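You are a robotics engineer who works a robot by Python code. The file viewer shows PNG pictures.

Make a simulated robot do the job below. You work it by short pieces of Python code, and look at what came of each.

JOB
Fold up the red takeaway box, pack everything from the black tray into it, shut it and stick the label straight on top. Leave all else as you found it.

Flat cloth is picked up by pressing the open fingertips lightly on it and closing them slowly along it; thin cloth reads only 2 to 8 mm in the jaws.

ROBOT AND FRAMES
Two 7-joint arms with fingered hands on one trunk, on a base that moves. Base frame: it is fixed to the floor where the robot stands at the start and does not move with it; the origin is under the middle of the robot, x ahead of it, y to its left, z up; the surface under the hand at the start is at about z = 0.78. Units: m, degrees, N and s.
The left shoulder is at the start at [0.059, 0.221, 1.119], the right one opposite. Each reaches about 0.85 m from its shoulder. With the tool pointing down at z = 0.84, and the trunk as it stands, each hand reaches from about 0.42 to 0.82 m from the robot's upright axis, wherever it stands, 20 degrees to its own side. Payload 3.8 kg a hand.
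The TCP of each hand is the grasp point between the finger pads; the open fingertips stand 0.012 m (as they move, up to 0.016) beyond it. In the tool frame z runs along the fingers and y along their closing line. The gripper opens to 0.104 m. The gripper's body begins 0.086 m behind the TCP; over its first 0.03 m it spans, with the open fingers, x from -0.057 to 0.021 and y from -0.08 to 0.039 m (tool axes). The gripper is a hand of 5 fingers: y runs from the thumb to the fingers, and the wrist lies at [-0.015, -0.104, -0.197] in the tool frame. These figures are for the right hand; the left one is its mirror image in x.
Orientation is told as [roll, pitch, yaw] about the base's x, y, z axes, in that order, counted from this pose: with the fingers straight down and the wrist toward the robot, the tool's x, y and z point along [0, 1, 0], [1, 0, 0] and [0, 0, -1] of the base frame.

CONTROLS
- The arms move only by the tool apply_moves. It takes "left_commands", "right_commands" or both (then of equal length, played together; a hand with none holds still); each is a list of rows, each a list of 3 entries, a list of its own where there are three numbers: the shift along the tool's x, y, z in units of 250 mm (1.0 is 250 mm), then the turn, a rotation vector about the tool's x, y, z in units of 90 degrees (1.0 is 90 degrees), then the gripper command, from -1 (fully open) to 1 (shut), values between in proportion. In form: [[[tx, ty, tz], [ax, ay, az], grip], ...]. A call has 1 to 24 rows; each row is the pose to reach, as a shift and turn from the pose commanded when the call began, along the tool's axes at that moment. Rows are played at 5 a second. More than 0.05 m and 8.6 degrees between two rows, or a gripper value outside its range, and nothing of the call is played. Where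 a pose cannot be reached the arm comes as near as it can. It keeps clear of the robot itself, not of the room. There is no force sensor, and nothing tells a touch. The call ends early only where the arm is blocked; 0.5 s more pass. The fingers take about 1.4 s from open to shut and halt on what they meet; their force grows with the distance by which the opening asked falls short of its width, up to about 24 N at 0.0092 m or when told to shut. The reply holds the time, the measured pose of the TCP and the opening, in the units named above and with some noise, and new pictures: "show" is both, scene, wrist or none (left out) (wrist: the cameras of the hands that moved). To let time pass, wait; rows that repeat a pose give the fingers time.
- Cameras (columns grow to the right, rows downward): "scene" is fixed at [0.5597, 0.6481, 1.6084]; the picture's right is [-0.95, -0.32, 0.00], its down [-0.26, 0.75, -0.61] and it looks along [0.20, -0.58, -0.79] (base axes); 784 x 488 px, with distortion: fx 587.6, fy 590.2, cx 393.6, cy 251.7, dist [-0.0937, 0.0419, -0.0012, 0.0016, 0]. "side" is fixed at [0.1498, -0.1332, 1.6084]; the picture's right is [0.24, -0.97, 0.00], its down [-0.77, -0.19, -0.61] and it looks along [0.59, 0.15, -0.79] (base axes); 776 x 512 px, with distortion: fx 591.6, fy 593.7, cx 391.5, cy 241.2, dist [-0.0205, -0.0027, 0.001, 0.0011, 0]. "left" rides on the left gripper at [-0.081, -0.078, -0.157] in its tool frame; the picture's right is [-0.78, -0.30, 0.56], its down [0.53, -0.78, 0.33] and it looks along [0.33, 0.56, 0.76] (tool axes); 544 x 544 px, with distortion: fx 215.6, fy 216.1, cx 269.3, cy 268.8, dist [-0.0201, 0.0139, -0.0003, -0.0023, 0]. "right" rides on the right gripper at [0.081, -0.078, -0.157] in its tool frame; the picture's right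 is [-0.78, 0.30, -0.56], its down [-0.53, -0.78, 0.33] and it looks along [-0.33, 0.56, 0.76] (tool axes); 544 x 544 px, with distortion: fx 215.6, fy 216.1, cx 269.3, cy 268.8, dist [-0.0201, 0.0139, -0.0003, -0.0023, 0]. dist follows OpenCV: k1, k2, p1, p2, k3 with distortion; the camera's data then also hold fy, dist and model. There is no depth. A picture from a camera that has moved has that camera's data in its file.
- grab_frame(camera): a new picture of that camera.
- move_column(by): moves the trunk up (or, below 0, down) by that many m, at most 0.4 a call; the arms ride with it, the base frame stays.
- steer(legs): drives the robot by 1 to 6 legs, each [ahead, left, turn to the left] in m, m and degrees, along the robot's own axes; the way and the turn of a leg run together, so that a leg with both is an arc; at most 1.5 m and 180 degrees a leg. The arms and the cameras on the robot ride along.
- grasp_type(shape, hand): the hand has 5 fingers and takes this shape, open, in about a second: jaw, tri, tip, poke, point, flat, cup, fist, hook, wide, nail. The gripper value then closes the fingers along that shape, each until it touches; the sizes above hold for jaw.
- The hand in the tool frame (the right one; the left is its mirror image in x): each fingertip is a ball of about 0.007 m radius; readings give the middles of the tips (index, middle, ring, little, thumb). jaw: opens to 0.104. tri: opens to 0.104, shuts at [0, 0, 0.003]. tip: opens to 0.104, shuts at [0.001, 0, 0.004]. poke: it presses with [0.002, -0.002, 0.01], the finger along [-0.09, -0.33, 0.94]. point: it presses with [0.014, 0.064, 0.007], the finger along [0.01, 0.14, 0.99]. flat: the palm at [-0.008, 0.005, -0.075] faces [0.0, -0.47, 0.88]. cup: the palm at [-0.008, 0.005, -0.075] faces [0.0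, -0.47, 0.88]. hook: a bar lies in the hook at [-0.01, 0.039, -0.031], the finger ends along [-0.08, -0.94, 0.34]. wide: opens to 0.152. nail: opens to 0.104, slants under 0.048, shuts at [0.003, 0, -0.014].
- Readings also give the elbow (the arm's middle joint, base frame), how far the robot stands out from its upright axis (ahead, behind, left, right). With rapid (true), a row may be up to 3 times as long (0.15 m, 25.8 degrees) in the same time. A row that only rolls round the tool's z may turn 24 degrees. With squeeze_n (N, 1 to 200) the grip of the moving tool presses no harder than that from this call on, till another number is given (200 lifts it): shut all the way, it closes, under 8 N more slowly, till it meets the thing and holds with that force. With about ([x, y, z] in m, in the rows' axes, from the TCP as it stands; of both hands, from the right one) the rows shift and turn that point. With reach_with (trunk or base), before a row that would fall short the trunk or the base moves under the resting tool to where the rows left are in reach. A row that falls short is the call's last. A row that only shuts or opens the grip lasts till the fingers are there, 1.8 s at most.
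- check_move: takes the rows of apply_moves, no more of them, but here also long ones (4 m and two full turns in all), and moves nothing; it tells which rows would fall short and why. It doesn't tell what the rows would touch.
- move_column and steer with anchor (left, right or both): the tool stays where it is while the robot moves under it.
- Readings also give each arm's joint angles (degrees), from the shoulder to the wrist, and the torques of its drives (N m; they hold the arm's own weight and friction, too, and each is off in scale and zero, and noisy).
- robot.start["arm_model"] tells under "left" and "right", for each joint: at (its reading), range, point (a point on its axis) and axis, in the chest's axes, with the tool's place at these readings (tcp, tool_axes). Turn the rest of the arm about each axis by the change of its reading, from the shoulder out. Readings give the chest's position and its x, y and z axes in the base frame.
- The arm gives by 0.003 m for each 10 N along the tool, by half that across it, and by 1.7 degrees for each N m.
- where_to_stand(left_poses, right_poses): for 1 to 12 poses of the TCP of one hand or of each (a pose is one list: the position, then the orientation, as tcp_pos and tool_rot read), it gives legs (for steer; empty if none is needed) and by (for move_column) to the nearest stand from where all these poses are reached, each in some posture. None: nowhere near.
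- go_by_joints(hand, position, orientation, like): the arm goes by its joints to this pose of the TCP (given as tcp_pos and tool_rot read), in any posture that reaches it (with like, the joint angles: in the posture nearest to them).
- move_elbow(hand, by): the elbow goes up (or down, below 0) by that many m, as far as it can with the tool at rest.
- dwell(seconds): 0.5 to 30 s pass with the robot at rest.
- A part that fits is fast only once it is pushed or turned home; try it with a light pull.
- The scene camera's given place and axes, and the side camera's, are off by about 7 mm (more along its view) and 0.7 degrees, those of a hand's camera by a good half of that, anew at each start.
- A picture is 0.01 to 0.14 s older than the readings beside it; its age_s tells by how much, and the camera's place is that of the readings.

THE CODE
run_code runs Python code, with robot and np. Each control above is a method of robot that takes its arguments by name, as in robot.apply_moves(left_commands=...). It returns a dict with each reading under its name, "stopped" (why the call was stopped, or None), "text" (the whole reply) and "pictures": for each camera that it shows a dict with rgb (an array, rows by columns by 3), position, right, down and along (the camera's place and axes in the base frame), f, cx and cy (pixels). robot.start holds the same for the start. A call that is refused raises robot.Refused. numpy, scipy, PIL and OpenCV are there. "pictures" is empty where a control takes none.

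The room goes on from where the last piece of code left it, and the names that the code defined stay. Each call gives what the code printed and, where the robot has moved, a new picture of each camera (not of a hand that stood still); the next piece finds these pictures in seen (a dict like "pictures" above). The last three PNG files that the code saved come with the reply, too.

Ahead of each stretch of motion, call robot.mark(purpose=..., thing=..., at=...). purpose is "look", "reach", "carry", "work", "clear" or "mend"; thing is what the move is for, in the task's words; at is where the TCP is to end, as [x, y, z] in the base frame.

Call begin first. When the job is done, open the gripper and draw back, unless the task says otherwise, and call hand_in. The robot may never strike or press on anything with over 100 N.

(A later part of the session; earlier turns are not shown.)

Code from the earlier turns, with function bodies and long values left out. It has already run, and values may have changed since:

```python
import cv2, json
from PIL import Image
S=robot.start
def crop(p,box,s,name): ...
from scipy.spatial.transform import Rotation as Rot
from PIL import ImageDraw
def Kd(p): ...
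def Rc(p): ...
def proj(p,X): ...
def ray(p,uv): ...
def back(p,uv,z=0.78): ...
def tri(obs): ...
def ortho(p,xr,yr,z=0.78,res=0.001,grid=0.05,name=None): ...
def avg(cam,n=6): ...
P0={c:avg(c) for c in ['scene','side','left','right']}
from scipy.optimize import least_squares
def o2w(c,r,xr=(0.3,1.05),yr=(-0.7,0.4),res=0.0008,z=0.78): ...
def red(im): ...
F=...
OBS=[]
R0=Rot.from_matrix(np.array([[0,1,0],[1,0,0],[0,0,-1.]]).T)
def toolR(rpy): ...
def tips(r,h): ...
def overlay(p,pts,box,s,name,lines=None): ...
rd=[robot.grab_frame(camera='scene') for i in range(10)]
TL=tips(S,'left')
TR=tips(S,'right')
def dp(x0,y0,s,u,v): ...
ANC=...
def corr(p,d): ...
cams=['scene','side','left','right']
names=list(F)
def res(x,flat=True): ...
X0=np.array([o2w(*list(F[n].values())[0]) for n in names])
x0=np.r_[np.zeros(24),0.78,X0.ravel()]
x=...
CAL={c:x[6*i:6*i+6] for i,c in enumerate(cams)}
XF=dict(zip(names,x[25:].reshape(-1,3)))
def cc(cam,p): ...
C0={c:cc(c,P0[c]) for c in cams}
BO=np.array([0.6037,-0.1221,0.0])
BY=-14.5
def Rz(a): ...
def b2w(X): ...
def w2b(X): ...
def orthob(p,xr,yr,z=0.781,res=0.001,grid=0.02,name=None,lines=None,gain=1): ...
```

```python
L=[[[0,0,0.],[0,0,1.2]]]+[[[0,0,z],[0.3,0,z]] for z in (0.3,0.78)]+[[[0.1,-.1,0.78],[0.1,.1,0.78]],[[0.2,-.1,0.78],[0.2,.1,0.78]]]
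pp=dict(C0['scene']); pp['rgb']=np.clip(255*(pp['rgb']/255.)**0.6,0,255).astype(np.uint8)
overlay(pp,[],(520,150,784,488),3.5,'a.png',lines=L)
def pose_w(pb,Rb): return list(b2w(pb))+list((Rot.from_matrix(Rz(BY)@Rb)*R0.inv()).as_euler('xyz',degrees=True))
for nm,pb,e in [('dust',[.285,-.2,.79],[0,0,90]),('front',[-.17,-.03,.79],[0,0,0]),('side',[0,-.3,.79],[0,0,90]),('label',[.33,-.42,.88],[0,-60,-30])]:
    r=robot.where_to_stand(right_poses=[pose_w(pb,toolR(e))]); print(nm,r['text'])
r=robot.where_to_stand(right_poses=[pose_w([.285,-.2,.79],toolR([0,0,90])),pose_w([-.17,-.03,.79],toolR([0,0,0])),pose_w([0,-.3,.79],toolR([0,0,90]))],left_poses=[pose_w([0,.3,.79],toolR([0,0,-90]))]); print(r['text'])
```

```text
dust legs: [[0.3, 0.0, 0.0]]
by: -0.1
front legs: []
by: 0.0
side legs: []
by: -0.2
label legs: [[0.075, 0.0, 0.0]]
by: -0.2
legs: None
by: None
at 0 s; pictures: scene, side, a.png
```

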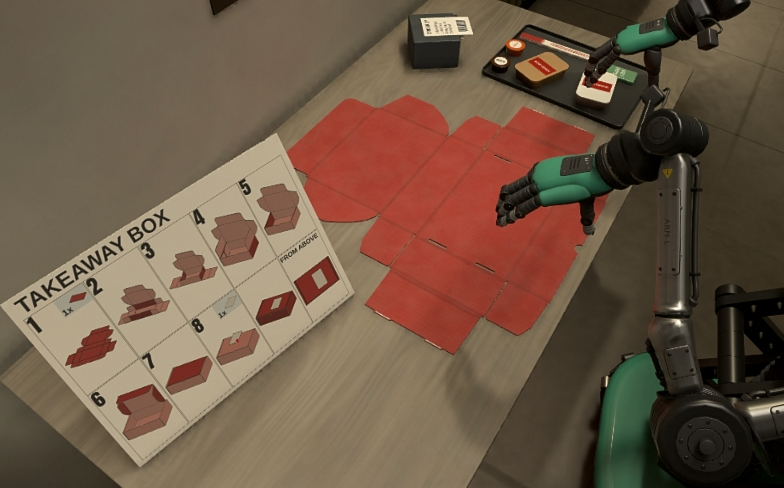

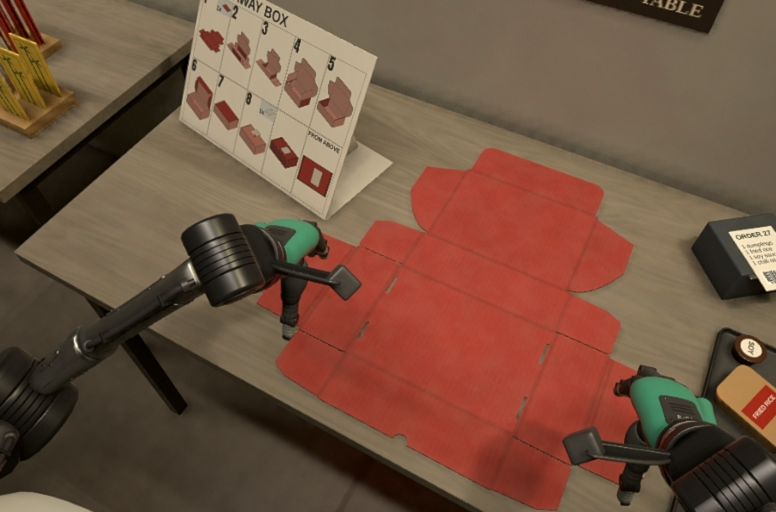

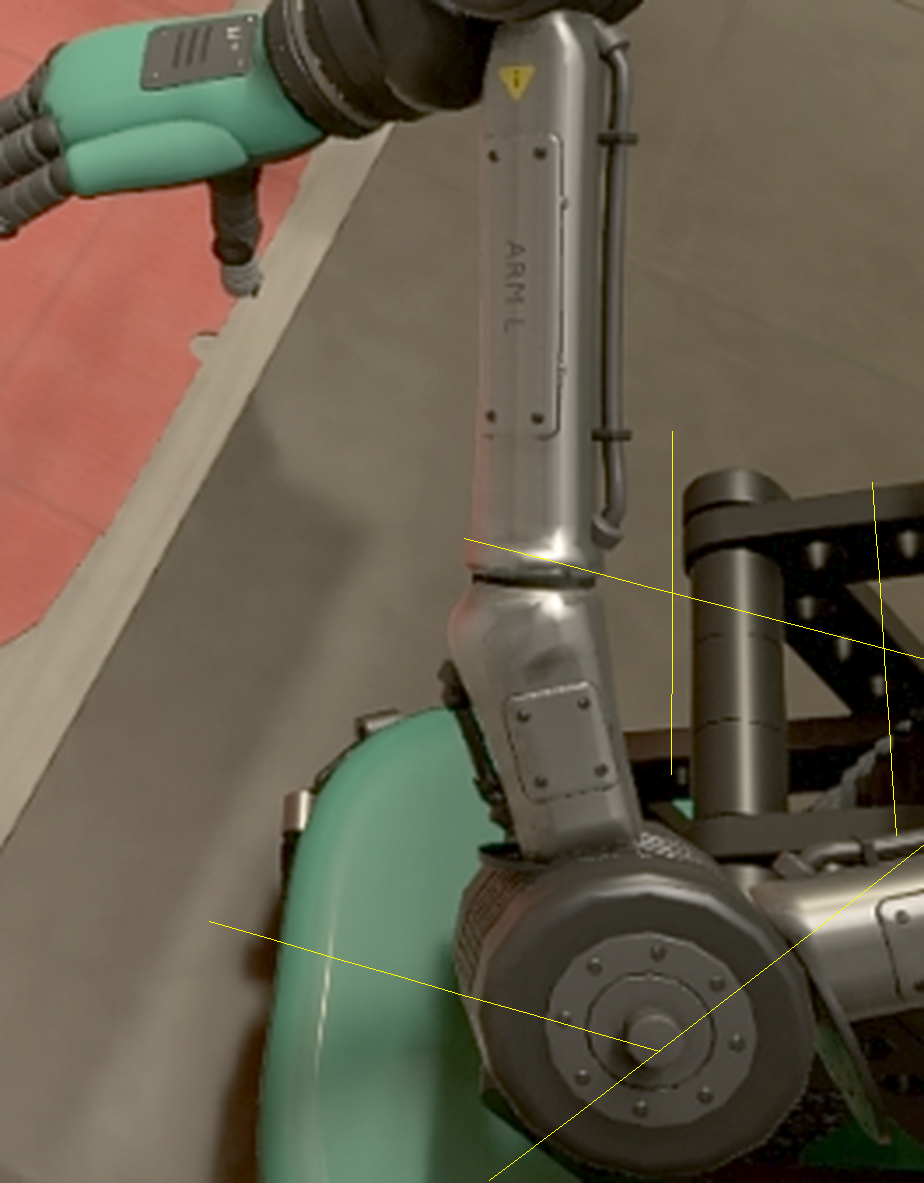

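```python
AM=S['arm_model']
def fk(h,q):
    m=AM[h]; R=np.eye(3); t=np.zeros(3); pts=[];axs=[]
    for i in range(7):
        a=np.array(m['axis'][i]); a=a/np.linalg.norm(a); p=np.array(m['point'][i])
        pts.append(R@p+t); axs.append(R@a)
        Ri=Rot.from_rotvec(a*np.radians(q[i]-m['at'][i])).as_matrix()
        t=t+R@(p-Ri@p); R=R@Ri
    return R@np.array(m['tcp'])+t, R@np.array(m['tool_axes']).T, np.array(pts),np.array(axs)
def ik(h,p,R,q0,chest,it=60):
    cp,cR=chest; p=cR.T@(p-cp); R=cR.T@R; q=np.array(q0,float); rg=np.array(AM[h]['range'])
    for k in range(it):
        t,Rt,pts,axs=fk(h,q); e=np.r_[p-t,0.2*Rot.from_matrix(R@Rt.T).as_rotvec()]
        if np.linalg.norm(e)<2e-4: break
        J=np.r_[np.cross(axs,t-pts).T,0.2*axs.T]
        for _ in range(3):
            dq=J.T@np.linalg.solve(J@J.T+1e-4*np.eye(6),e)
            lim=((q<=rg[:,0]+3.01)&(dq<0))|((q>=rg[:,1]-3.01)&(dq>0))
            if not lim.any(): break
            J[:,lim]=0
        dq=np.degrees(dq); dq*=min(1,12/(np.abs(dq).max()+1e-9)); q=np.clip(q+dq,rg[:,0]+3,rg[:,1]-3)
    return q,np.linalg.norm(e),pts@cR.T+cp
def chest_b(x,y,yaw,cz=1.1256,cx=0.02,pitch=9.9):
    return np.array([x,y,0])+Rz(yaw)@np.array([cx,0,cz]), Rz(yaw)@Rot.from_euler('y',pitch,degrees=True).as_matrix()
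rng=np.random.default_rng(0)
def iks(h,p,R,ch,n=12):
    out=[]; rg=np.array(AM[h]['range'])
    seeds=[AM['left']['at'],AM['right']['at']]+[rng.uniform(rg[:,0],rg[:,1])*0.8 for i in range(n)]
    for s in seeds:
        q,e,pts=ik(h,np.array(p),R,s,ch)
        if e<1e-3: out.append((q,pts))
    return out
print(w2b([0,0,0]))
for h in ['left','right']:
    t,Rt,pts,axs=fk(h,AM[h]['at']); print(h,np.round(pts,3)); print(np.linalg.norm(pts[3]-pts[1]),np.linalg.norm(pts[5]-pts[3]), np.round((pts-t)@Rt,3)[4:])
for X in (-0.6,-0.54,-0.48):
  ch=chest_b(X,0,0)
  for nm,h,pb,e in [('dustc','right',[.225,-.165,.78],[0,0,53]),('front','right',[-.15,-.05,.78],[0,0,0]),('side','right',[0,-.28,.78],[0,0,90]),('sidein','right',[0,-.10,.85],[0,0,90]),('hold','left',[0,.05,.79],[0,0,-45])]:
    o=iks(h,pb,toolR(e),ch,4); print(X,nm,len(o),[np.round(a[0]).astype(int).tolist() for a in o[:2]])
```

```text
[-0.61504213 -0.03294358  0.        ]
left [[ 0.04   0.152  0.   ]
 [ 0.04   0.221  0.   ]
 [ 0.114  0.257 -0.029]
 [ 0.304  0.321 -0.081]
 [ 0.347  0.246 -0.015]
 [ 0.376  0.079  0.131]
 [ 0.416  0.079  0.093]]
0.29348160078614804 0.3292619777623891 [[ 0.182 -0.158 -0.059]
 [ 0.015 -0.104 -0.197]
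 [ 0.015 -0.071 -0.153]]
right [[ 0.04  -0.152  0.   ]
 [ 0.04  -0.221  0.   ]
 [ 0.021 -0.299  0.036]
 [ 0.005 -0.485  0.123]
 [ 0.109 -0.455  0.118]
 [ 0.299 -0.343  0.083]
 [ 0.339 -0.343  0.046]]
0.29357733223121973 0.32932477890374423 [[-0.127 -0.285 -0.264]
 [-0.015 -0.104 -0.197]
 [-0.015 -0.071 -0.153]]
-0.6 dustc 0 []
-0.6 front 4 [[43, 33, -60, 122, 12, -90, 65], [2, -19, -21, 122, -28, -82, 6]]
-0.6 side 3 [[67, 32, -40, 45, 86, -90, -90], [67, 32, -38, 44, 85, -90, -90]]
-0.6 sidein 1 [[69, 23, -44, 63, 83, -86, -64]]
-0.6 hold 3 [[58, 26, -51, 83, 54, -63, -5], [40, -4, -10, 83, 21, -82, -31]]
-0.54 dustc 0 []
-0.54 front 2 [[39, 36, -64, 132, 8, -95, 70], [104, 33, -122, 132, 34, -77, 114]]
-0.54 side 4 [[53, 44, -36, 70, 91, -88, -80], [52, 44, -34, 70, 90, -88, -80]]
-0.54 sidein 3 [[61, 32, -43, 84, 84, -85, -54], [-63, 144, 53, 84, 148, -47, -73]]
-0.54 hold 3 [[52, 33, -51, 100, 50, -65, 4], [116, 31, -133, 100, 74, -20, 37]]
-0.48 dustc 4 [[74, 15, -43, 32, 73, -63, -54], [95, -11, 121, 32, 104, 62, 93]]
-0.48 front 2 [[36, 39, -71, 140, 2, -100, 75], [84, 38, -110, 140, 23, -93, 108]]
-0.48 side 5 [[40, 54, -31, 88, 95, -83, -75], [41, 55, -32, 88, 96, -82, -75]]
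-0.48 sidein 4 [[53, 39, -41, 101, 84, -83, -47], [-62, 134, 55, 101, 135, -43, -63]]
-0.48 hold 5 [[46, 39, -51, 113, 46, -66, 11], [-61, 144, 46, 113, 53, -25, 57]]
at 0 s; pictures: none, as the robot has not moved
```

```python
for nm,o in [('signTR',[(C0['scene'],(276,133)),(C0['side'],(377,57)),(C0['left'],(185,104))]),('signBR',[(C0['scene'],(354,292)),(C0['side'],(326,219))]),('signBL',[(C0['scene'],(140,466)),(C0['side'],(179,119))])]:
    X,e=tri(o); print(nm,np.round(w2b(X),3),e)
# ---- motion helpers (all poses in the table frame)
LAST=dict(S); CMD={}
def meas(h,r=None):
    r=r or LAST; return w2b(r[h+'_tcp_pos']), Rz(-BY)@toolR(r[h+'_tool_rot'])
def sync(h,g=None):
    p,R=meas(h); CMD[h]=(p,R,CMD[h][2] if g is None else g)
sync('left',-1); sync('right',-1)
def eul(R): return (Rot.from_matrix(R)*R0.inv()).as_euler('xyz',degrees=True)
def tipsb(h,r=None): return w2b(tips(r or LAST,h))
def rep(r=None,hs=('left','right')):
    r=r or LAST
    if r.get('stopped'): print('STOPPED',r['stopped'])
    for h in hs:
        p,R=meas(h,r); print(h,'p',np.round(p*1000,1),'rpy',np.round(eul(R),1),'err',np.round((p-CMD[h][0])*1000,1),np.round(np.degrees(Rot.from_matrix(R@CMD[h][1].T).as_rotvec()),1),'gap',r[h+'_finger_gap'],r[h+'_shape'],'q',np.round(r[h+'_joint angles']).astype(int).tolist())
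def upd(r):
    global LAST
    LAST=r; return r
def rows(h,poses):
    p0,Rr,g0=CMD[h]
    return [[((Rr.T@(np.array(p)-p0))/0.25).tolist(),(Rot.from_matrix(Rr.T@R).as_rotvec()/(np.pi/2)).tolist(),float(np.clip(g,-1,1))] for p,R,g in poses]
def lerp(a,b,t):
    return (a[0]+(np.array(b[0])-a[0])*t, a[1]@Rot.from_rotvec(Rot.from_matrix(a[1].T@b[1]).as_rotvec()*t).as_matrix(), a[2]+(b[2]-a[2])*t)
def pdist(a,b,v,w): return max(np.linalg.norm(np.array(a[0])-b[0])/v, np.degrees(Rot.from_matrix(a[1].T@b[1]).magnitude())/w)
def path(start,wps,v=0.04,w=7.5,n=None,rnd=2):
    W=[start]+[(np.array(p,float),R,g) for p,R,g in wps]
    for k in range(rnd if len(W)>2 else 0):  # corner cutting
        N=[W[0]]
        for i,(a,b) in enumerate(zip(W[:-1],W[1:])):
            if i>0: N.append(lerp(a,b,.25))
            if i<len(W)-2: N.append(lerp(a,b,.75))
        W=N+[W[-1]]
    d=np.r_[0,np.cumsum([pdist(a,b,v,w)+1e-6 for a,b in zip(W[:-1],W[1:])])]
    n=n or max(1,int(np.ceil(d[-1]-1e-3))); out=[]
    for s in np.linspace(0,d[-1],n+1)[1:]:
        i=min(np.searchsorted(d,s,side='right')-1,len(W)-2); out.append(lerp(W[i],W[i+1],(s-d[i])/(d[i+1]-d[i])))
    return out
def play(left=None,right=None,**kw):
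    P={h:list(v) for h,v in (('left',left),('right',right)) if v}
    n=max(len(v) for v in P.values())
    for h in P: P[h]+= [P[h][-1]]*(n-len(P[h]))
    k=int(np.ceil(n/24)); cuts=np.linspace(0,n,k+1).round().astype(int)
    for a,b in zip(cuts[:-1],cuts[1:]):
        r=upd(robot.apply_moves(**{h+'_commands':rows(h,P[h][a:b]) for h in P},**kw))
        for h in P: CMD[h]=(np.array(P[h][b-1][0],float),P[h][b-1][1],P[h][b-1][2])
        if r['stopped']:
            print(r['text'][:600])
            for h in P: sync(h)
            break
    rep(r); return r
def chk(left=None,right=None):
    P={h:list(v) for h,v in (('left',left),('right',right)) if v}
    n=max(len(v) for v in P.values())
    for h in P: P[h]+= [P[h][-1]]*(n-len(P[h]))
    idx=np.unique(np.linspace(0,n-1,min(n,24)).round().astype(int))
    r=robot.check_move(**{h+'_commands':rows(h,[P[h][i] for i in idx]) for h in P}); print(r['text']); return r
def mark(purpose,thing,pb): robot.mark(purpose=purpose,thing=thing,at=[float(a) for a in b2w(pb)])
def leg_to(xb,yb,yawb=0):
    x,y,hd=LAST['robot x, y, heading']; t=b2w([xb,yb,0]); turn=(yawb+BY)-hd
    d=Rz(-hd-turn/2)@np.array([t[0]-x,t[1]-y,0]); k=1 if abs(turn)<1e-3 else np.radians(turn/2)/np.sin(np.radians(turn/2))
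    return [float(d[0]*k),float(d[1]*k),float(turn)]
lg=leg_to(-0.50,0); print(lg)
mark('reach','red takeaway box',[-0.07,-0.33,0.958])
upd(robot.steer(legs=[lg])); print(LAST['stopped'],LAST['robot x, y, heading'],w2b(LAST['robot x, y, heading'][:2]+[0]))
upd(robot.grasp_type(shape='nail',hand='right'))
sync('left');sync('right');rep(); print(LAST['text'])
```

```text
signTR [0.26  0.269 1.041] [[-0.3, 0.4], [0.5, 0.8], [-0.8, -0.6]]
signBR [0.114 0.3   0.784] [[-0.3, -0.4], [-0.3, 0.4]]
signBL [0.198 0.709 0.785] [[-0.1, -0.1], [-0.1, 0.1]]
[0.11930724063926633, 0.019908113487047394, -14.7]
None [0.1204, 0.0057, -14.4] [-0.49990432  0.00272061  0.        ]
left p [ 18.1  64.1 992.1] rpy [-0.  -0.1 -0.1] err [0. 0. 0.] [0. 0. 0.] gap 0.1036 jaw q [68, 24, -44, 114, 34, -110, 53]
right p [ -67.2 -326.8  959.7] rpy [-0.1  0.  -0.2] err [0. 0. 0.] [0. 0. 0.] gap 0.1029 nail q [28, 117, -21, 134, 82, -43, 47]
time: 2.9
left_tcp_pos: [0.6373, -0.0646, 0.9921]
left_tool_rot: [0.0, -0.1, -14.6]
left_finger_gap: 0.1036
left_shape: jaw
left_fingertips: [[-0.0062, 0.0572, 0.0022], [0.0111, 0.0595, 0.0044], [0.0282, 0.0608, -0.0005], [0.0433, 0.0571, -0.0187], [0.0, -0.0591, 0.0019]]
left_joint angles: [68.5, 24.0, -44.2, 114.2, 34.3, -110.4, 52.9]
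left_joint torques: [13.02, -0.24, 5.39, 1.98, -0.63, 0.49, -0.01]
left_elbow: [0.4947, 0.2382, 0.9921]
right_tcp_pos: [0.4568, -0.4217, 0.9597]
right_tool_rot: [-0.1, 0.0, -14.7]
right_finger_gap: 0.1029
right_shape: nail
right_fingertips: [[0.0007, 0.0579, 0.0034], [-0.0086, -0.0038, -0.0421], [-0.0244, -0.0083, -0.0511], [-0.0372, -0.009, -0.0547], [0.0002, -0.0598, 0.0022]]
right_joint angles: [28.5, 117.3, -20.6, 134.1, 81.6, -43.3, 47.2]
right_joint torques: [5.14, 7.3, 6.62, -3.5, -0.41, 0.47, -0.01]
right_elbow: [0.0396, -0.4747, 1.2459]
trunk travel left (down, up): [-0.2, 0.256]
robot x, y, heading: [0.1201, 0.0058, -14.3]
stands out: [0.594, 0.388, 0.391, 0.564]
chest position: [0.1391, 0.0003, 1.1268]
chest axes: [[0.9531, -0.2491, -0.1721], [0.2528, 0.9675, 0.0001], [0.1664, -0.0436, 0.9851]]
at 3 s; pictures: scene, right, left, side
```

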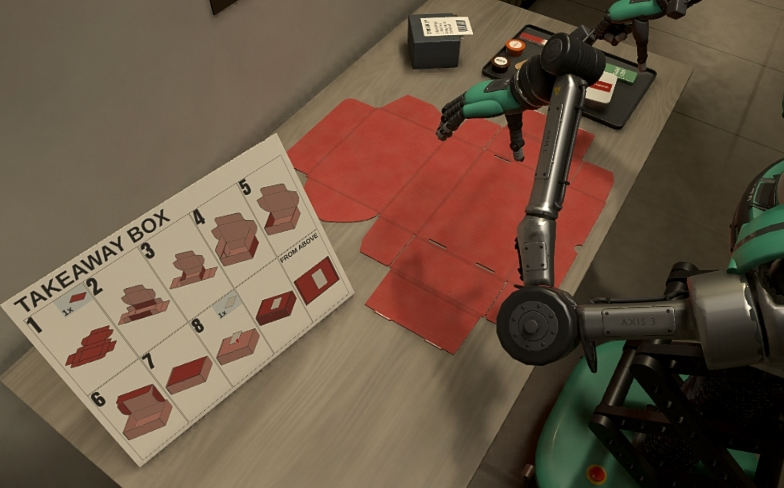

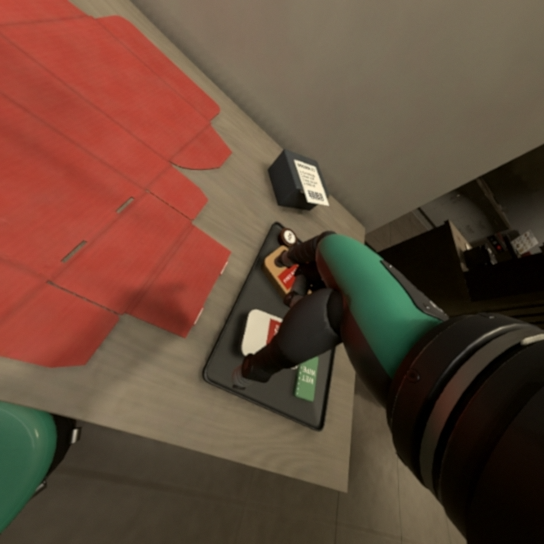

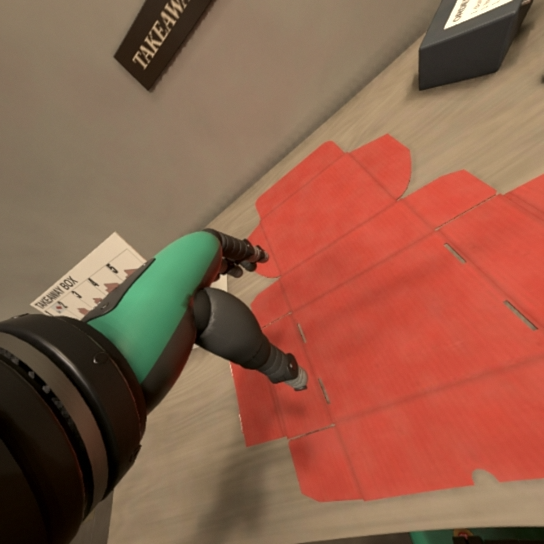

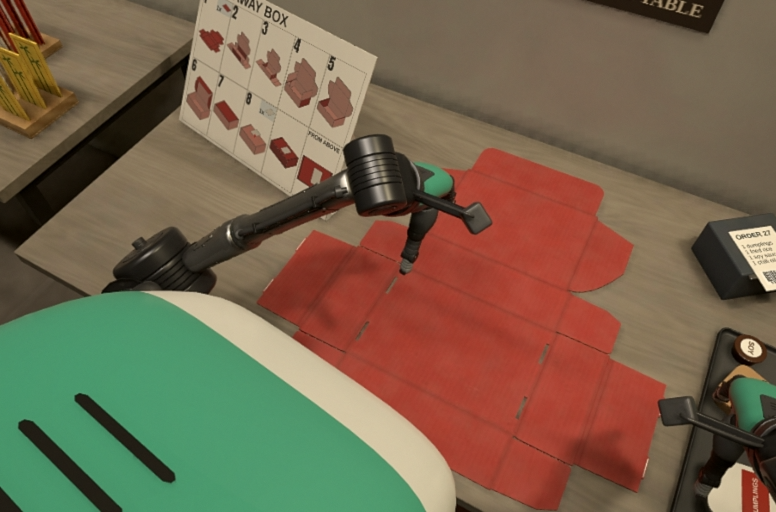

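```python
P1={c:cc(c,avg(c)) for c in cams}
def G(gap): return 1-2*gap/0.104
T=lambda r=0,p=0,y=0: toolR([r,p,y])
Lp=path(CMD['left'],[([0.0,0.075,0.88],T(0,0,-50),1),([0.0,0.075,0.805],T(0,0,-50),1)],v=0.03,n=12)
Rp=path(CMD['right'],[([-0.15,-0.10,0.90],T(),G(.04)),([-0.16,-0.05,0.81],T(),G(.036))],v=0.035,n=12)
chk(Lp,Rp)
```

```text
right hand would fall short: row 3, 4, 5, 6, 7, 8, 9, 10, 11, 12 (row 3: joint 4 at its end (1 is at the shoulder); short by 0.008 m and 0.0 degrees; another posture of the arm reaches the last pose; with reach_with the robot looks for a place from which the rows are in reach)
left fingertips at the last pose, as now bent (base frame): [[0.641, -0.104, 0.802], [0.657, -0.097, 0.801], [0.673, -0.091, 0.805], [0.685, -0.082, 0.824], [0.596, 0.005, 0.803]]
right fingertips at the last pose, as now bent (base frame): [[0.492, -0.144, 0.807], [0.429, -0.138, 0.852], [0.422, -0.152, 0.861], [0.418, -0.164, 0.865], [0.378, -0.115, 0.808]]
at 3 s; pictures: scene, side
```

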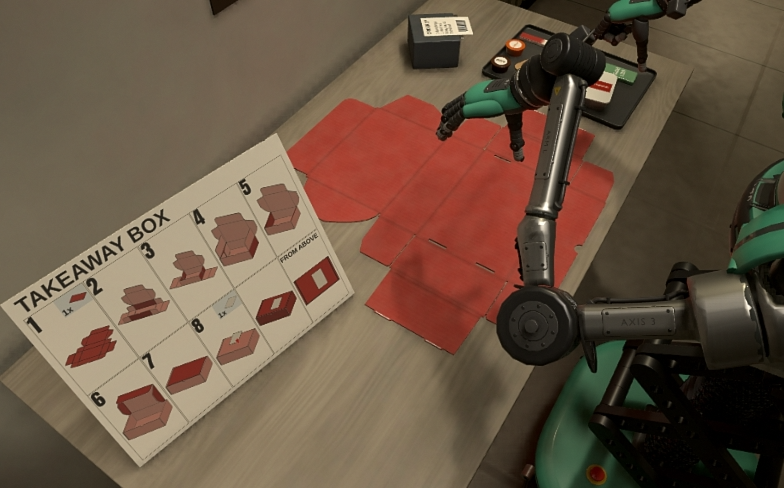

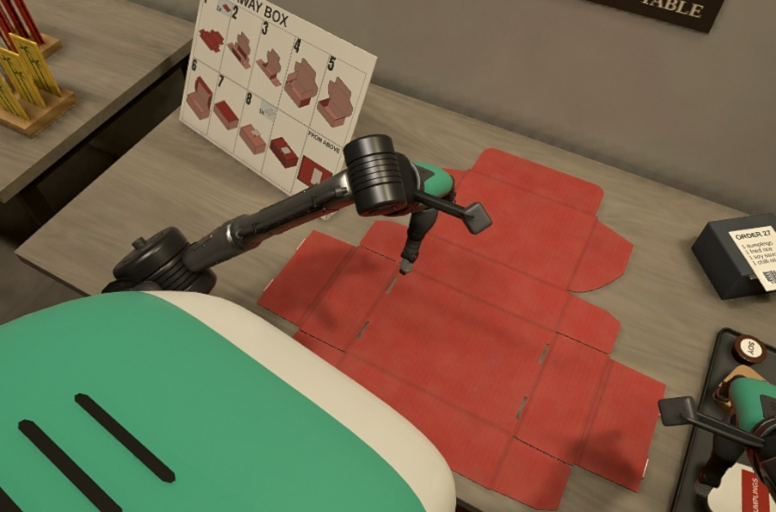

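```python
def chest_now():
    return w2b(LAST['chest position']), Rz(-BY)@np.array(LAST['chest axes']).T
def sim(h,P,every=1):
    q=np.array(LAST[h+'_joint angles']); ch=chest_now()
    for i,(p,R,g) in enumerate(P):
        q,e,pts=ik(h,np.array(p),R,q,ch)
        if i%every==0 or e>1e-3 or i==len(P)-1: print(i,np.round(np.array(p)*1000).astype(int),np.round(q).astype(int),'e%.1f'%(e*1000),'elb',np.round(pts[3],2))
for yy in (-0.04,0.03):
    Rp=path(CMD['right'],[([-0.05,-0.10,0.87],T(),G(.04)),([-0.16,yy,0.81],T(),G(.036))],v=0.035,n=12)
    arc=[(np.array([-0.091-0.083*np.cos(a)+0.01,yy,0.778+0.083*np.sin(a)]),T(),1) for a in np.radians(np.arange(0,131,20))]
    sim('right',Rp+arc,3); chk(right=Rp+arc)
```

```text
0 [ -65 -298  948] [ 20 113 -12 136  74 -48  55] e0.2 elb [-0.43 -0.49  1.23]
3 [ -59 -213  915] [-17 120  22 138  61 -51  81] e0.1 elb [-0.35 -0.47  1.25]
6 [ -63 -129  878] [-36 139  37 136  54 -54 104] e0.0 elb [-0.26 -0.4   1.26]
9 [-111  -66  836] [-60 144  54 138  45 -73 114] e0.1 elb [-0.2  -0.37  1.19]
10 [-136  -53  823] [-63 144  54 141  41 -74 117] e10.6 elb [-0.2  -0.37  1.18]
11 [-160  -40  810] [-63 144  53 141  42 -70 117] e28.8 elb [-0.2  -0.37  1.18]
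12 [-164  -40  778] [-63 144  46 141  35 -65 121] e38.9 elb [-0.2  -0.37  1.17]
13 [-159  -40  806] [-63 144  52 141  41 -69 118] e29.2 elb [-0.2  -0.37  1.18]
14 [-145  -40  831] [-63 144  57 141  45 -74 115] e18.0 elb [-0.2  -0.37  1.18]
15 [-123  -40  850] [-63 144  61 139  47 -76 113] e9.9 elb [-0.2  -0.37  1.18]
16 [-95 -40 860] [-63 144  63 135  50 -75 108] e6.5 elb [-0.2  -0.37  1.18]
17 [-67 -40 860] [-63 144  63 130  51 -71 104] e7.3 elb [-0.2  -0.37  1.18]
18 [-40 -40 850] [-63 144  61 125  50 -66 102] e12.4 elb [-0.2  -0.37  1.18]
right hand would fall short: row 12, 13, 14, 15 (row 12: joint 1, 2 at its end (1 is at the shoulder); short by 0.028 m and 0.0 degrees; another posture of the arm reaches the last pose; with reach_with the robot looks for a place from which the rows are in reach)
right fingertips at the last pose, as now bent (base frame): [[0.611, -0.164, 0.847], [0.549, -0.158, 0.892], [0.541, -0.173, 0.901], [0.537, -0.184, 0.905], [0.498, -0.136, 0.848]]
0 [ -65 -295  947] [ 19 112 -11 136  74 -48  56] e0.0 elb [-0.43 -0.49  1.23]
3 [ -58 -198  909] [-22 124  25 138  60 -51  85] e0.2 elb [-0.33 -0.46  1.25]
6 [ -68 -103  870] [-40 144  41 135  54 -57 109] e0.0 elb [-0.24 -0.38  1.26]
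8 [-97 -45 845] [-63 144  59 135  47 -73 110] e7.3 elb [-0.2  -0.37  1.18]
9 [-118  -20  833] [-63 144  58 138  45 -70 113] e27.5 elb [-0.2  -0.37  1.18]
10 [-139    5  822] [-63 144  57 140  43 -67 116] e48.5 elb [-0.2  -0.37  1.18]
11 [-160   30  810] [-63 144  56 141  42 -64 118] e70.3 elb [-0.2  -0.37  1.18]
12 [-164   30  778] [-63 144  50 141  36 -60 121] e82.2 elb [-0.2  -0.37  1.18]
13 [-159   30  806] [-63 144  55 141  41 -63 118] e71.4 elb [-0.2  -0.37  1.18]
14 [-145   30  831] [-63 144  60 140  45 -66 115] e62.3 elb [-0.2  -0.37  1.18]
15 [-123   30  850] [-63 144  63 137  48 -67 112] e56.0 elb [-0.2  -0.37  1.18]
16 [-95  30 860] [-63 144  65 134  50 -66 108] e53.1 elb [-0.2  -0.37  1.18]
17 [-67  30 860] [-63 144  64 130  51 -63 105] e54.2 elb [-0.2  -0.37  1.18]
18 [-40  30 850] [-63 144  62 126  50 -59 103] e59.4 elb [-0.2  -0.37  1.18]
right hand would fall short: row 10, 11, 12, 13, 14, 15, 16, 17, 18, 19 (row 10: joint 1, 2 at its end (1 is at the shoulder); short by 0.025 m and 0.0 degrees; another posture of the arm reaches the last pose; with reach_with the robot looks for a place from which the rows are in reach)
right fingertips at the last pose, as now bent (base frame): [[0.629, -0.096, 0.847], [0.566, -0.091, 0.892], [0.558, -0.105, 0.901], [0.554, -0.117, 0.905], [0.515, -0.068, 0.848]]
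at 3 s; pictures: scene, side
```

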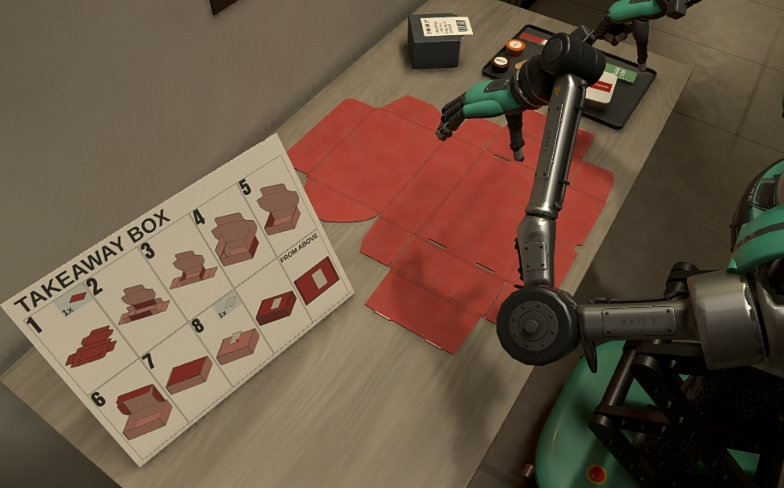

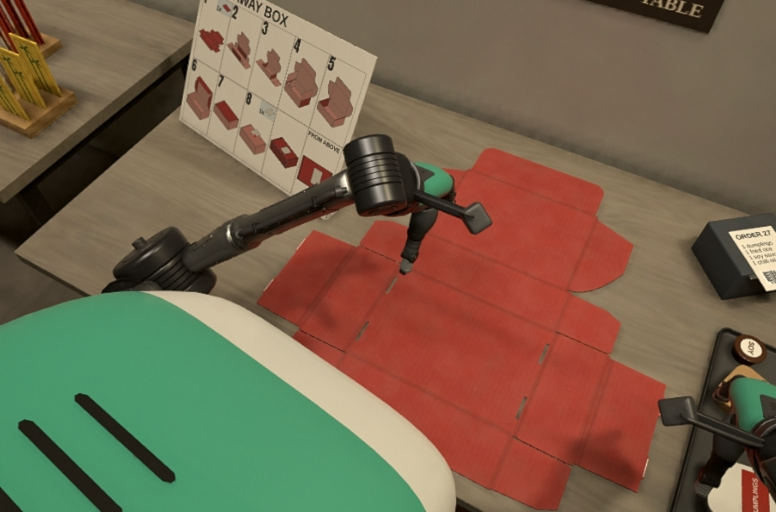

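```python
ch=chest_now()
qt,e,pts=ik('right',np.array([-0.14,-0.05,0.85]),T(),[50,42,-72,138,10,-98,75],ch); print(np.round(qt),e,np.round(pts[3],3))
q0=np.array(LAST['right_joint angles'])
for t in np.linspace(0,1,6):
    p,R,pts,_=fk('right',q0+(qt-q0)*t); print(np.round(ch[1]@p+ch[0],3),np.round(eul(ch[1]@R)),np.round(ch[1]@pts[3]+ch[0],2))
mark('reach','base of the red takeaway box',[0,0.075,0.793])
r=play(left=Lp); print(LAST['left_fingertips'],LAST['left_joint torques'],LAST['left_elbow'])
```

```text
[  52.   37.  -67.  141.   19. -107.   77.] 0.0031556409009614326 [-0.266 -0.373  0.943]
[-0.068 -0.327  0.961] [-0. -0. -0.] [-0.46 -0.48  1.25]
[-0.086 -0.308  0.898] [ 2.  6. -3.] [-0.44 -0.51  1.17]
[-0.099 -0.261  0.85 ] [ 2. 10. -4.] [-0.4  -0.51  1.09]
[-0.109 -0.196  0.824] [ 1. 10. -3.] [-0.36 -0.48  1.03]
[-0.12  -0.122  0.825] [-0.  7. -1.] [-0.31 -0.44  0.97]
[-0.138 -0.049  0.849] [-0.  0. -0.] [-0.27 -0.37  0.94]
left p [6.000e-01 7.660e+01 8.061e+02] rpy [ -0.2   0.1 -50. ] err [0.6 1.6 1.1] [-0.1  0.2  0. ] gap 0.0 jaw q [44, 39, -44, 110, 54, -68, -2]
right p [ -67.1 -326.9  959.6] rpy [-0.1  0.  -0.2] err [ 0.1 -0.1 -0.1] [0. 0. 0.] gap 0.1039 nail q [28, 117, -21, 134, 82, -43, 47]
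[[-0.0062, 0.0041, 0.0051], [0.0106, 0.003, 0.0038], [0.0271, 0.0046, 0.0012], [0.0431, 0.0064, -0.0115], [0.0001, -0.0075, 0.0032]] [11.11, 1.64, 6.16, 4.23, -0.08, 0.73, -0.01] [0.4254, 0.3278, 0.9341]
at 6 s; pictures: scene, left, side
```

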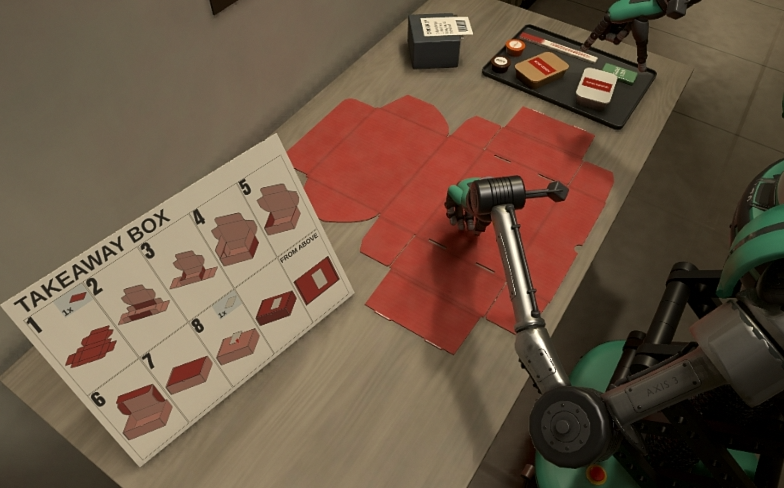

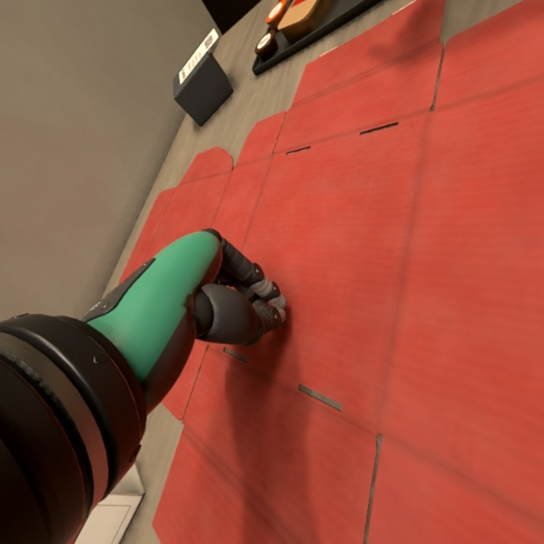

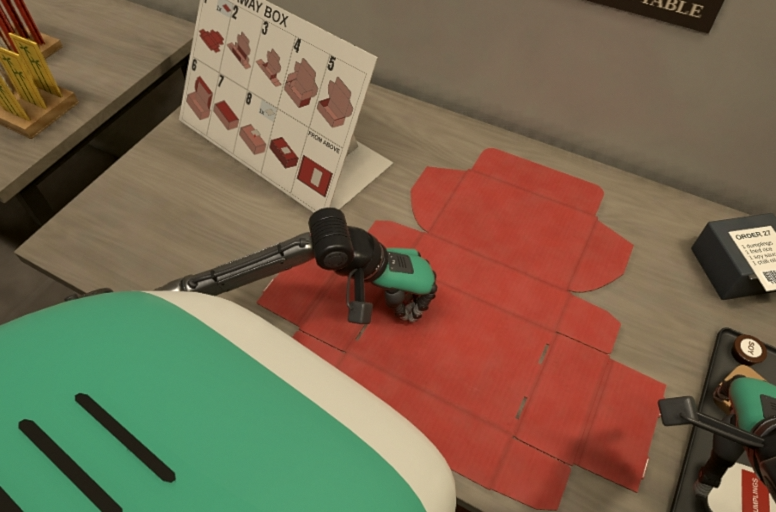

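```python
np.set_printoptions(suppress=True,linewidth=200)
P2={c:cc(c,avg(c)) for c in cams}
tq0=np.array(LAST['left_joint torques'])
mark('reach','base of the red takeaway box',[0,0.085,0.793])
r=play(left=path(CMD['left'],[([0.0,0.085,0.797],T(0,0,-70),1)])); print(LAST['left_joint torques'])
mark('reach','front wall of the red takeaway box',[-0.135,-0.035,0.85])
pw=pose_w([-0.135,-0.035,0.85],T())
upd(robot.go_by_joints(hand='right',position=pw[:3],orientation=pw[3:],like=[50,40,-67,138,19,-103,75]))
CMD['right']=(np.array([-0.135,-0.035,0.85]),T(),-1); rep()
r=play(right=path(CMD['right'],[([-0.155,-0.035,0.805],T(),G(.036))],v=0.012)); print(LAST['right_fingertips'],LAST['right_joint torques'])
```

```text
left p [ -3.4  86.8 796.7] rpy [  0.   -0.1 -70.2] err [-3.4  1.8 -0.3] [-0.1 -0.  -0.2] gap 0.0 jaw q [47, 39, -44, 102, 71, -69, -29]
right p [ -67.  -326.9  959.6] rpy [-0.1  0.  -0.2] err [ 0.2 -0.  -0.1] [0. 0. 0.] gap 0.1039 nail q [28, 117, -21, 134, 82, -43, 47]
[11.71, 2.06, 6.41, 3.37, 0.48, 0.57, -0.02]
left p [ -3.4  87.  796.8] rpy [  0.    0.  -69.9] err [-3.4  2.  -0.2] [0.  0.  0.1] gap 0.0 jaw q [47, 40, -44, 102, 71, -70, -29]
right p [-135.8  -34.6  849.5] rpy [-0.   0.1  0.1] err [-0.8  0.4 -0.5] [-0.   0.1  0.1] gap 0.1039 nail q [55, 35, -70, 139, 20, -108, 79]
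left p [ -3.4  87.1 796.8] rpy [  0.    0.  -69.9] err [-3.4  2.1 -0.2] [0.  0.  0.1] gap 0.0 jaw q [47, 40, -44, 102, 71, -70, -29]
right p [-154.3  -33.4  805.9] rpy [-0.   0.1  0.1] err [0.7 1.6 0.9] [-0.   0.1  0.1] gap 0.0413 nail q [50, 36, -76, 139, 12, -104, 81]
[[0.0017, 0.0265, -0.0141], [-0.0082, -0.0041, -0.0471], [-0.0248, -0.007, -0.055], [-0.0371, -0.0076, -0.0623], [0.0022, -0.0311, -0.0142]] [7.64, 0.08, 4.79, 3.82, -0.82, 0.2, -0.01]
at 12 s; pictures: scene, right, left, side
```

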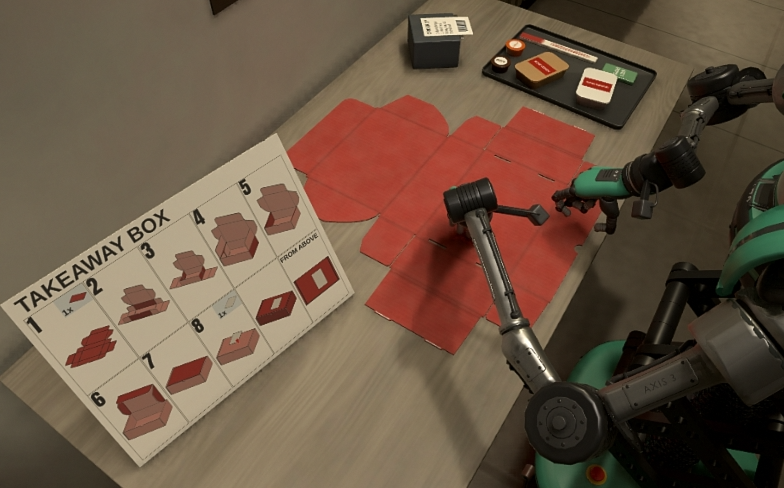

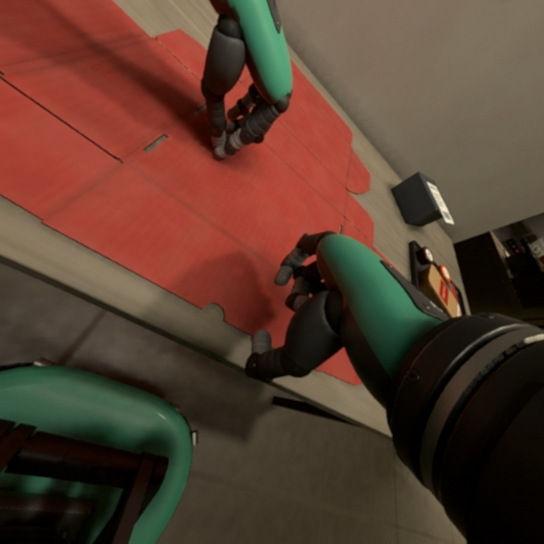

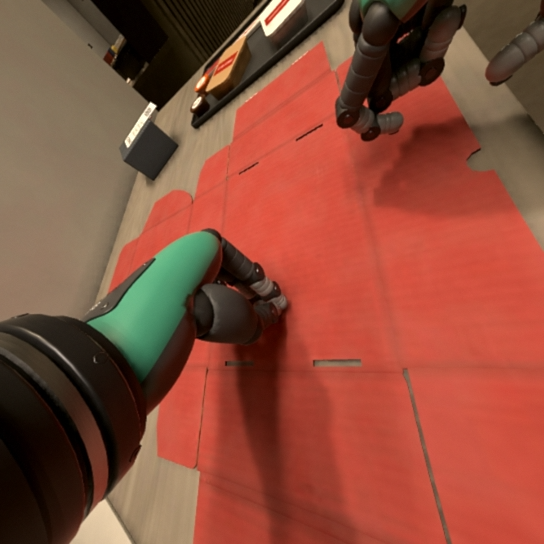

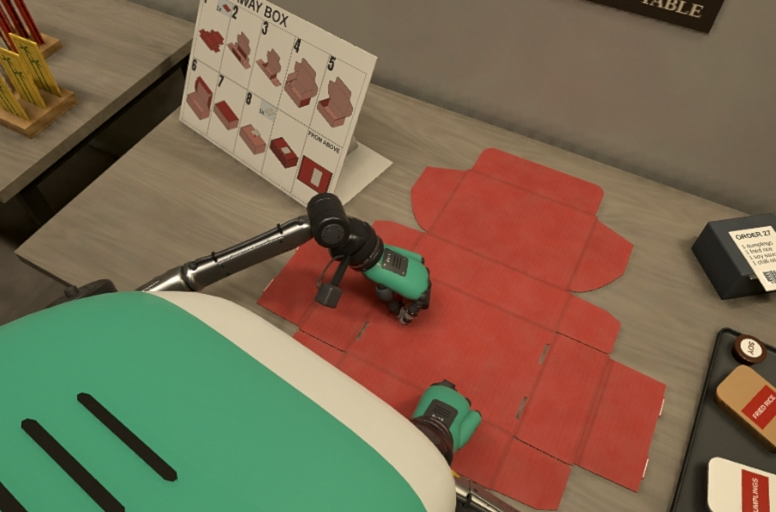

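```python
def gam(p,g=0.6):
    q=dict(p); q['rgb']=np.clip(255*(p['rgb']/255.)**g,0,255).astype(np.uint8); return q
def snap(cs=cams,n=4): return {c:cc(c,avg(c,n)) for c in cs}
P3=snap()
overlay(gam(P3['left']),tipsb('right')[:0],(320,0,544,170),6,'a.png')
overlay(gam(P3['right']),tips(LAST,'right')[[0,4]],(220,220,360,400),6,'b.png')
overlay(gam(P3['scene']),tips(LAST,'right')[[0,4]],(535,160,645,250),10,'c.png')
```

```text
at 12 s; pictures: a.png, b.png, c.png
```

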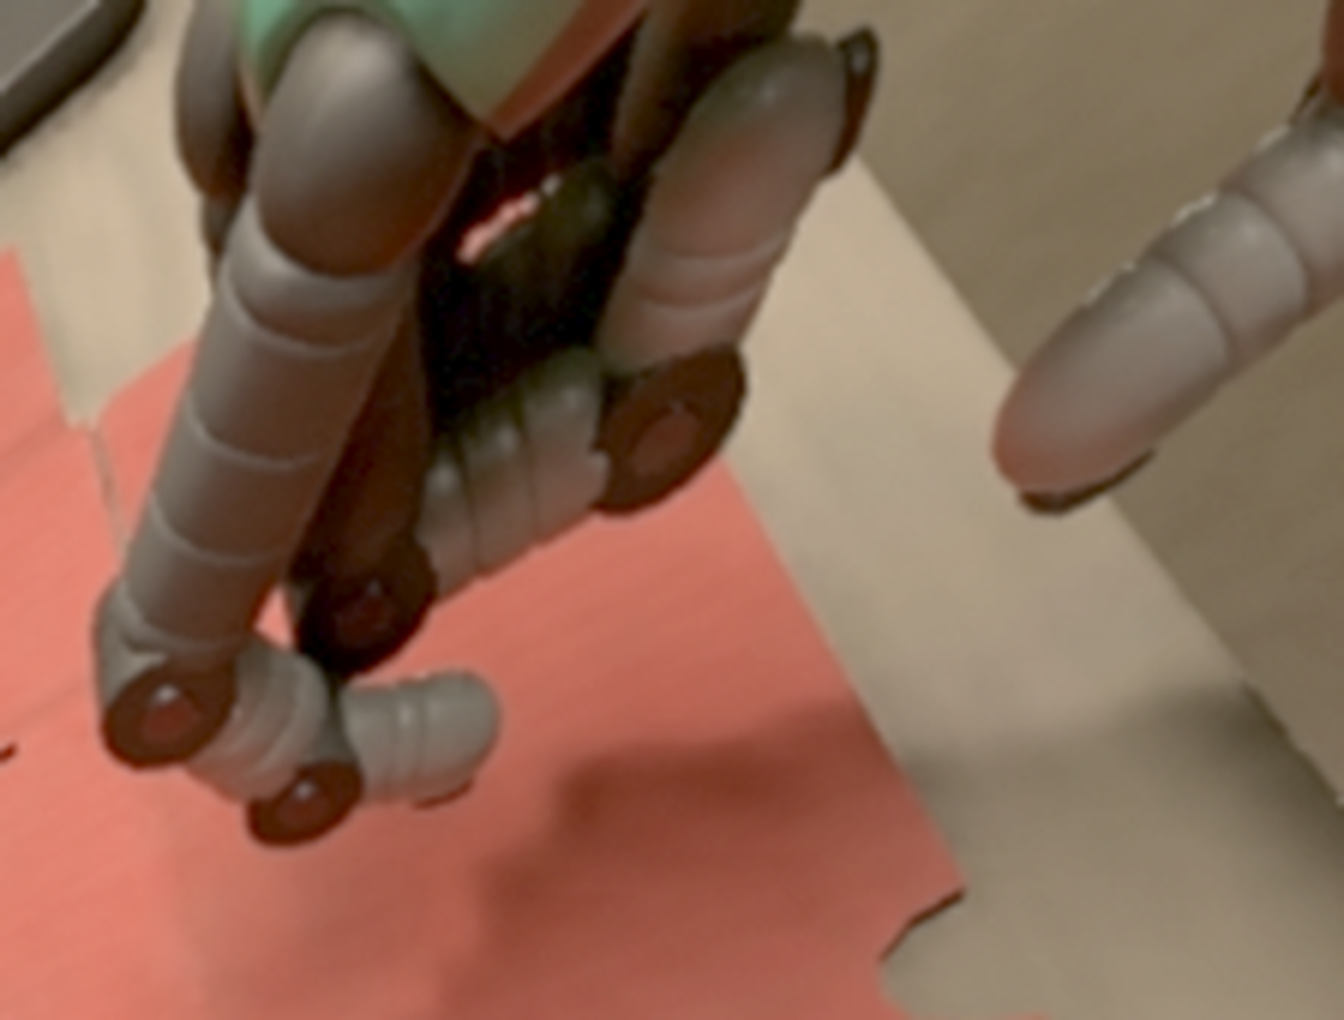

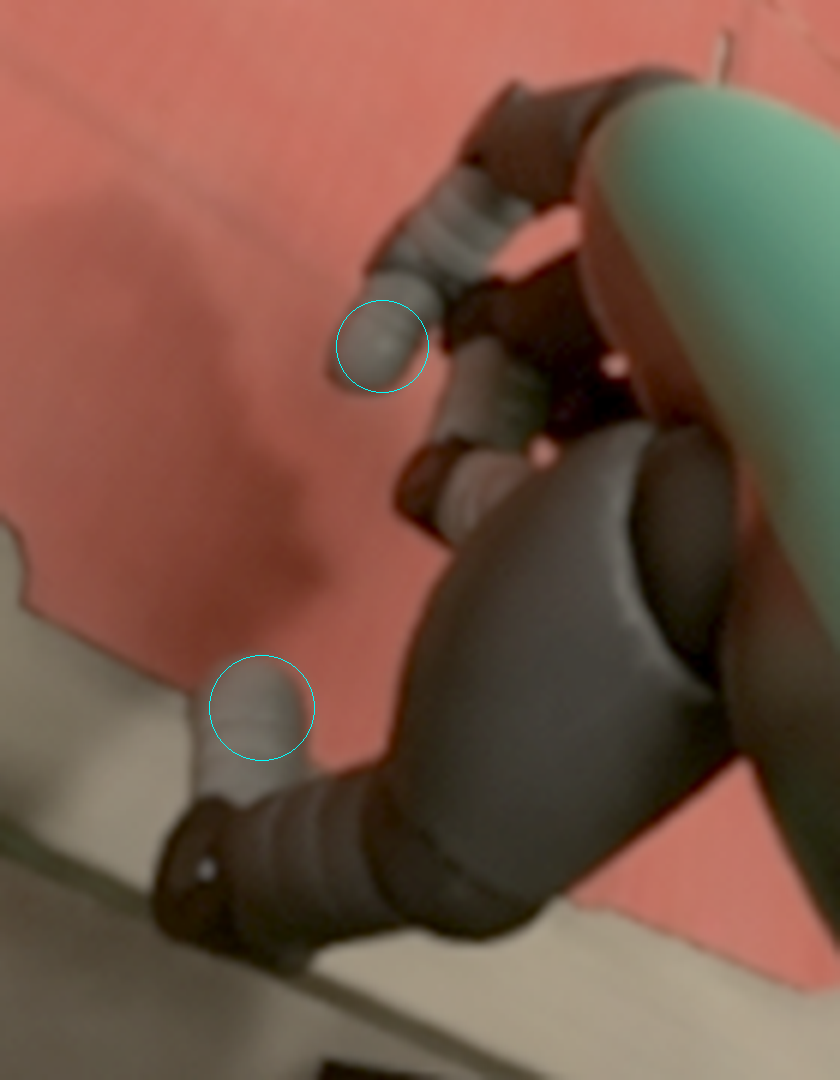

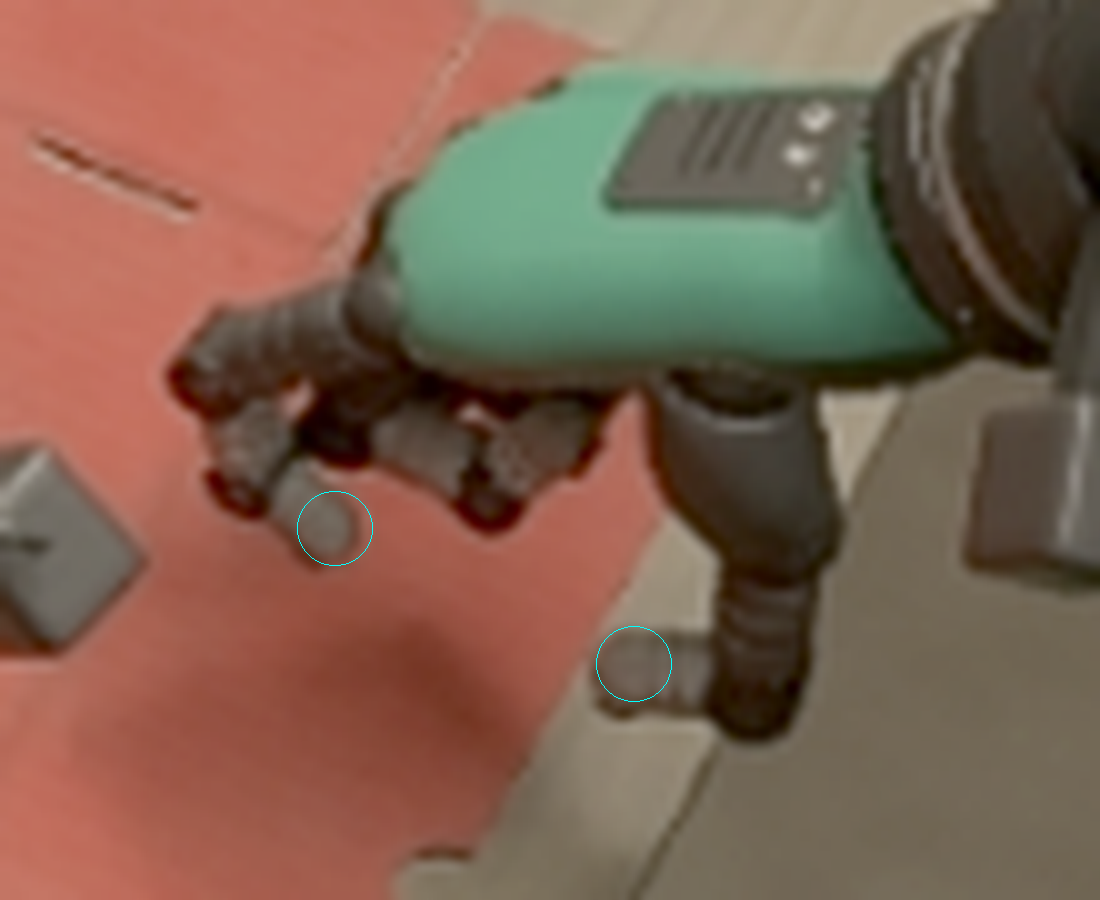

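```python
def at_pt(pb,R,off,g): return (np.array(pb,float)-R@np.array(off),R,g)
TH=np.array([0.0022,-0.0311,-0.0142])
def info(h): print(h,'tips_tool',np.round(np.array(LAST[h+'_fingertips'])*1000,1).tolist(),'\n   tips',np.round(tipsb(h)*1000,1).tolist(),'\n   tq',LAST[h+'_joint torques'])
mark('work','front wall of the red takeaway box',[-0.158,-0.035,0.777])
Rt=T(0,-6,0)
Lp=path(CMD['left'],[([0.0,0.085,0.790],T(0,0,-70),1)],n=5)
Rp=path(CMD['right'],[at_pt([-0.188,-0.033,0.798],Rt,TH,G(.036)),at_pt([-0.188,-0.033,0.7885],Rt,TH,G(.036))],n=5)
r=play(Lp,Rp); info('left'); info('right')
```

```text
left p [ -0.9  84.7 794.2] rpy [  0.1  -0.3 -70. ] err [-0.9 -0.3  4.2] [-0.2 -0.2  0. ] gap 0.0 jaw q [47, 39, -44, 102, 70, -69, -29]
right p [-156.4  -34.9  776.7] rpy [-0.1 -5.8  0.1] err [-0.9  0.3 -0.9] [-0.1  0.2  0.1] gap 0.0361 nail q [48, 38, -83, 138, -1, -99, 84]
left tips_tool [[-6.7, 3.6, 3.8], [10.5, 1.9, 3.0], [27.1, 4.6, 1.2], [43.1, 6.4, -11.5], [0.3, -1.1, 0.4]] 
   tips [[-6.0, 79.0, 790.4], [9.6, 86.5, 791.2], [26.1, 89.6, 793.1], [41.7, 93.4, 805.8], [-1.0, 85.8, 793.8]] 
   tq [8.47, 2.15, 3.49, 2.19, 0.22, 0.12, -0.05]
right tips_tool [[2.2, 25.0, -13.7], [-8.9, -2.8, -47.0], [-24.8, -7.0, -55.0], [-35.1, -7.9, -62.0], [1.9, -25.6, -15.2]] 
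   tips [[-133.0, -32.6, 792.9], [-164.0, -43.7, 823.2], [-168.9, -59.6, 830.8], [-170.5, -69.9, 837.6], [-183.5, -33.0, 789.2]] 
   tq [6.78, -0.59, 4.48, 4.43, -0.92, -0.01, 0.05]
at 13 s; pictures: scene, right, side
```

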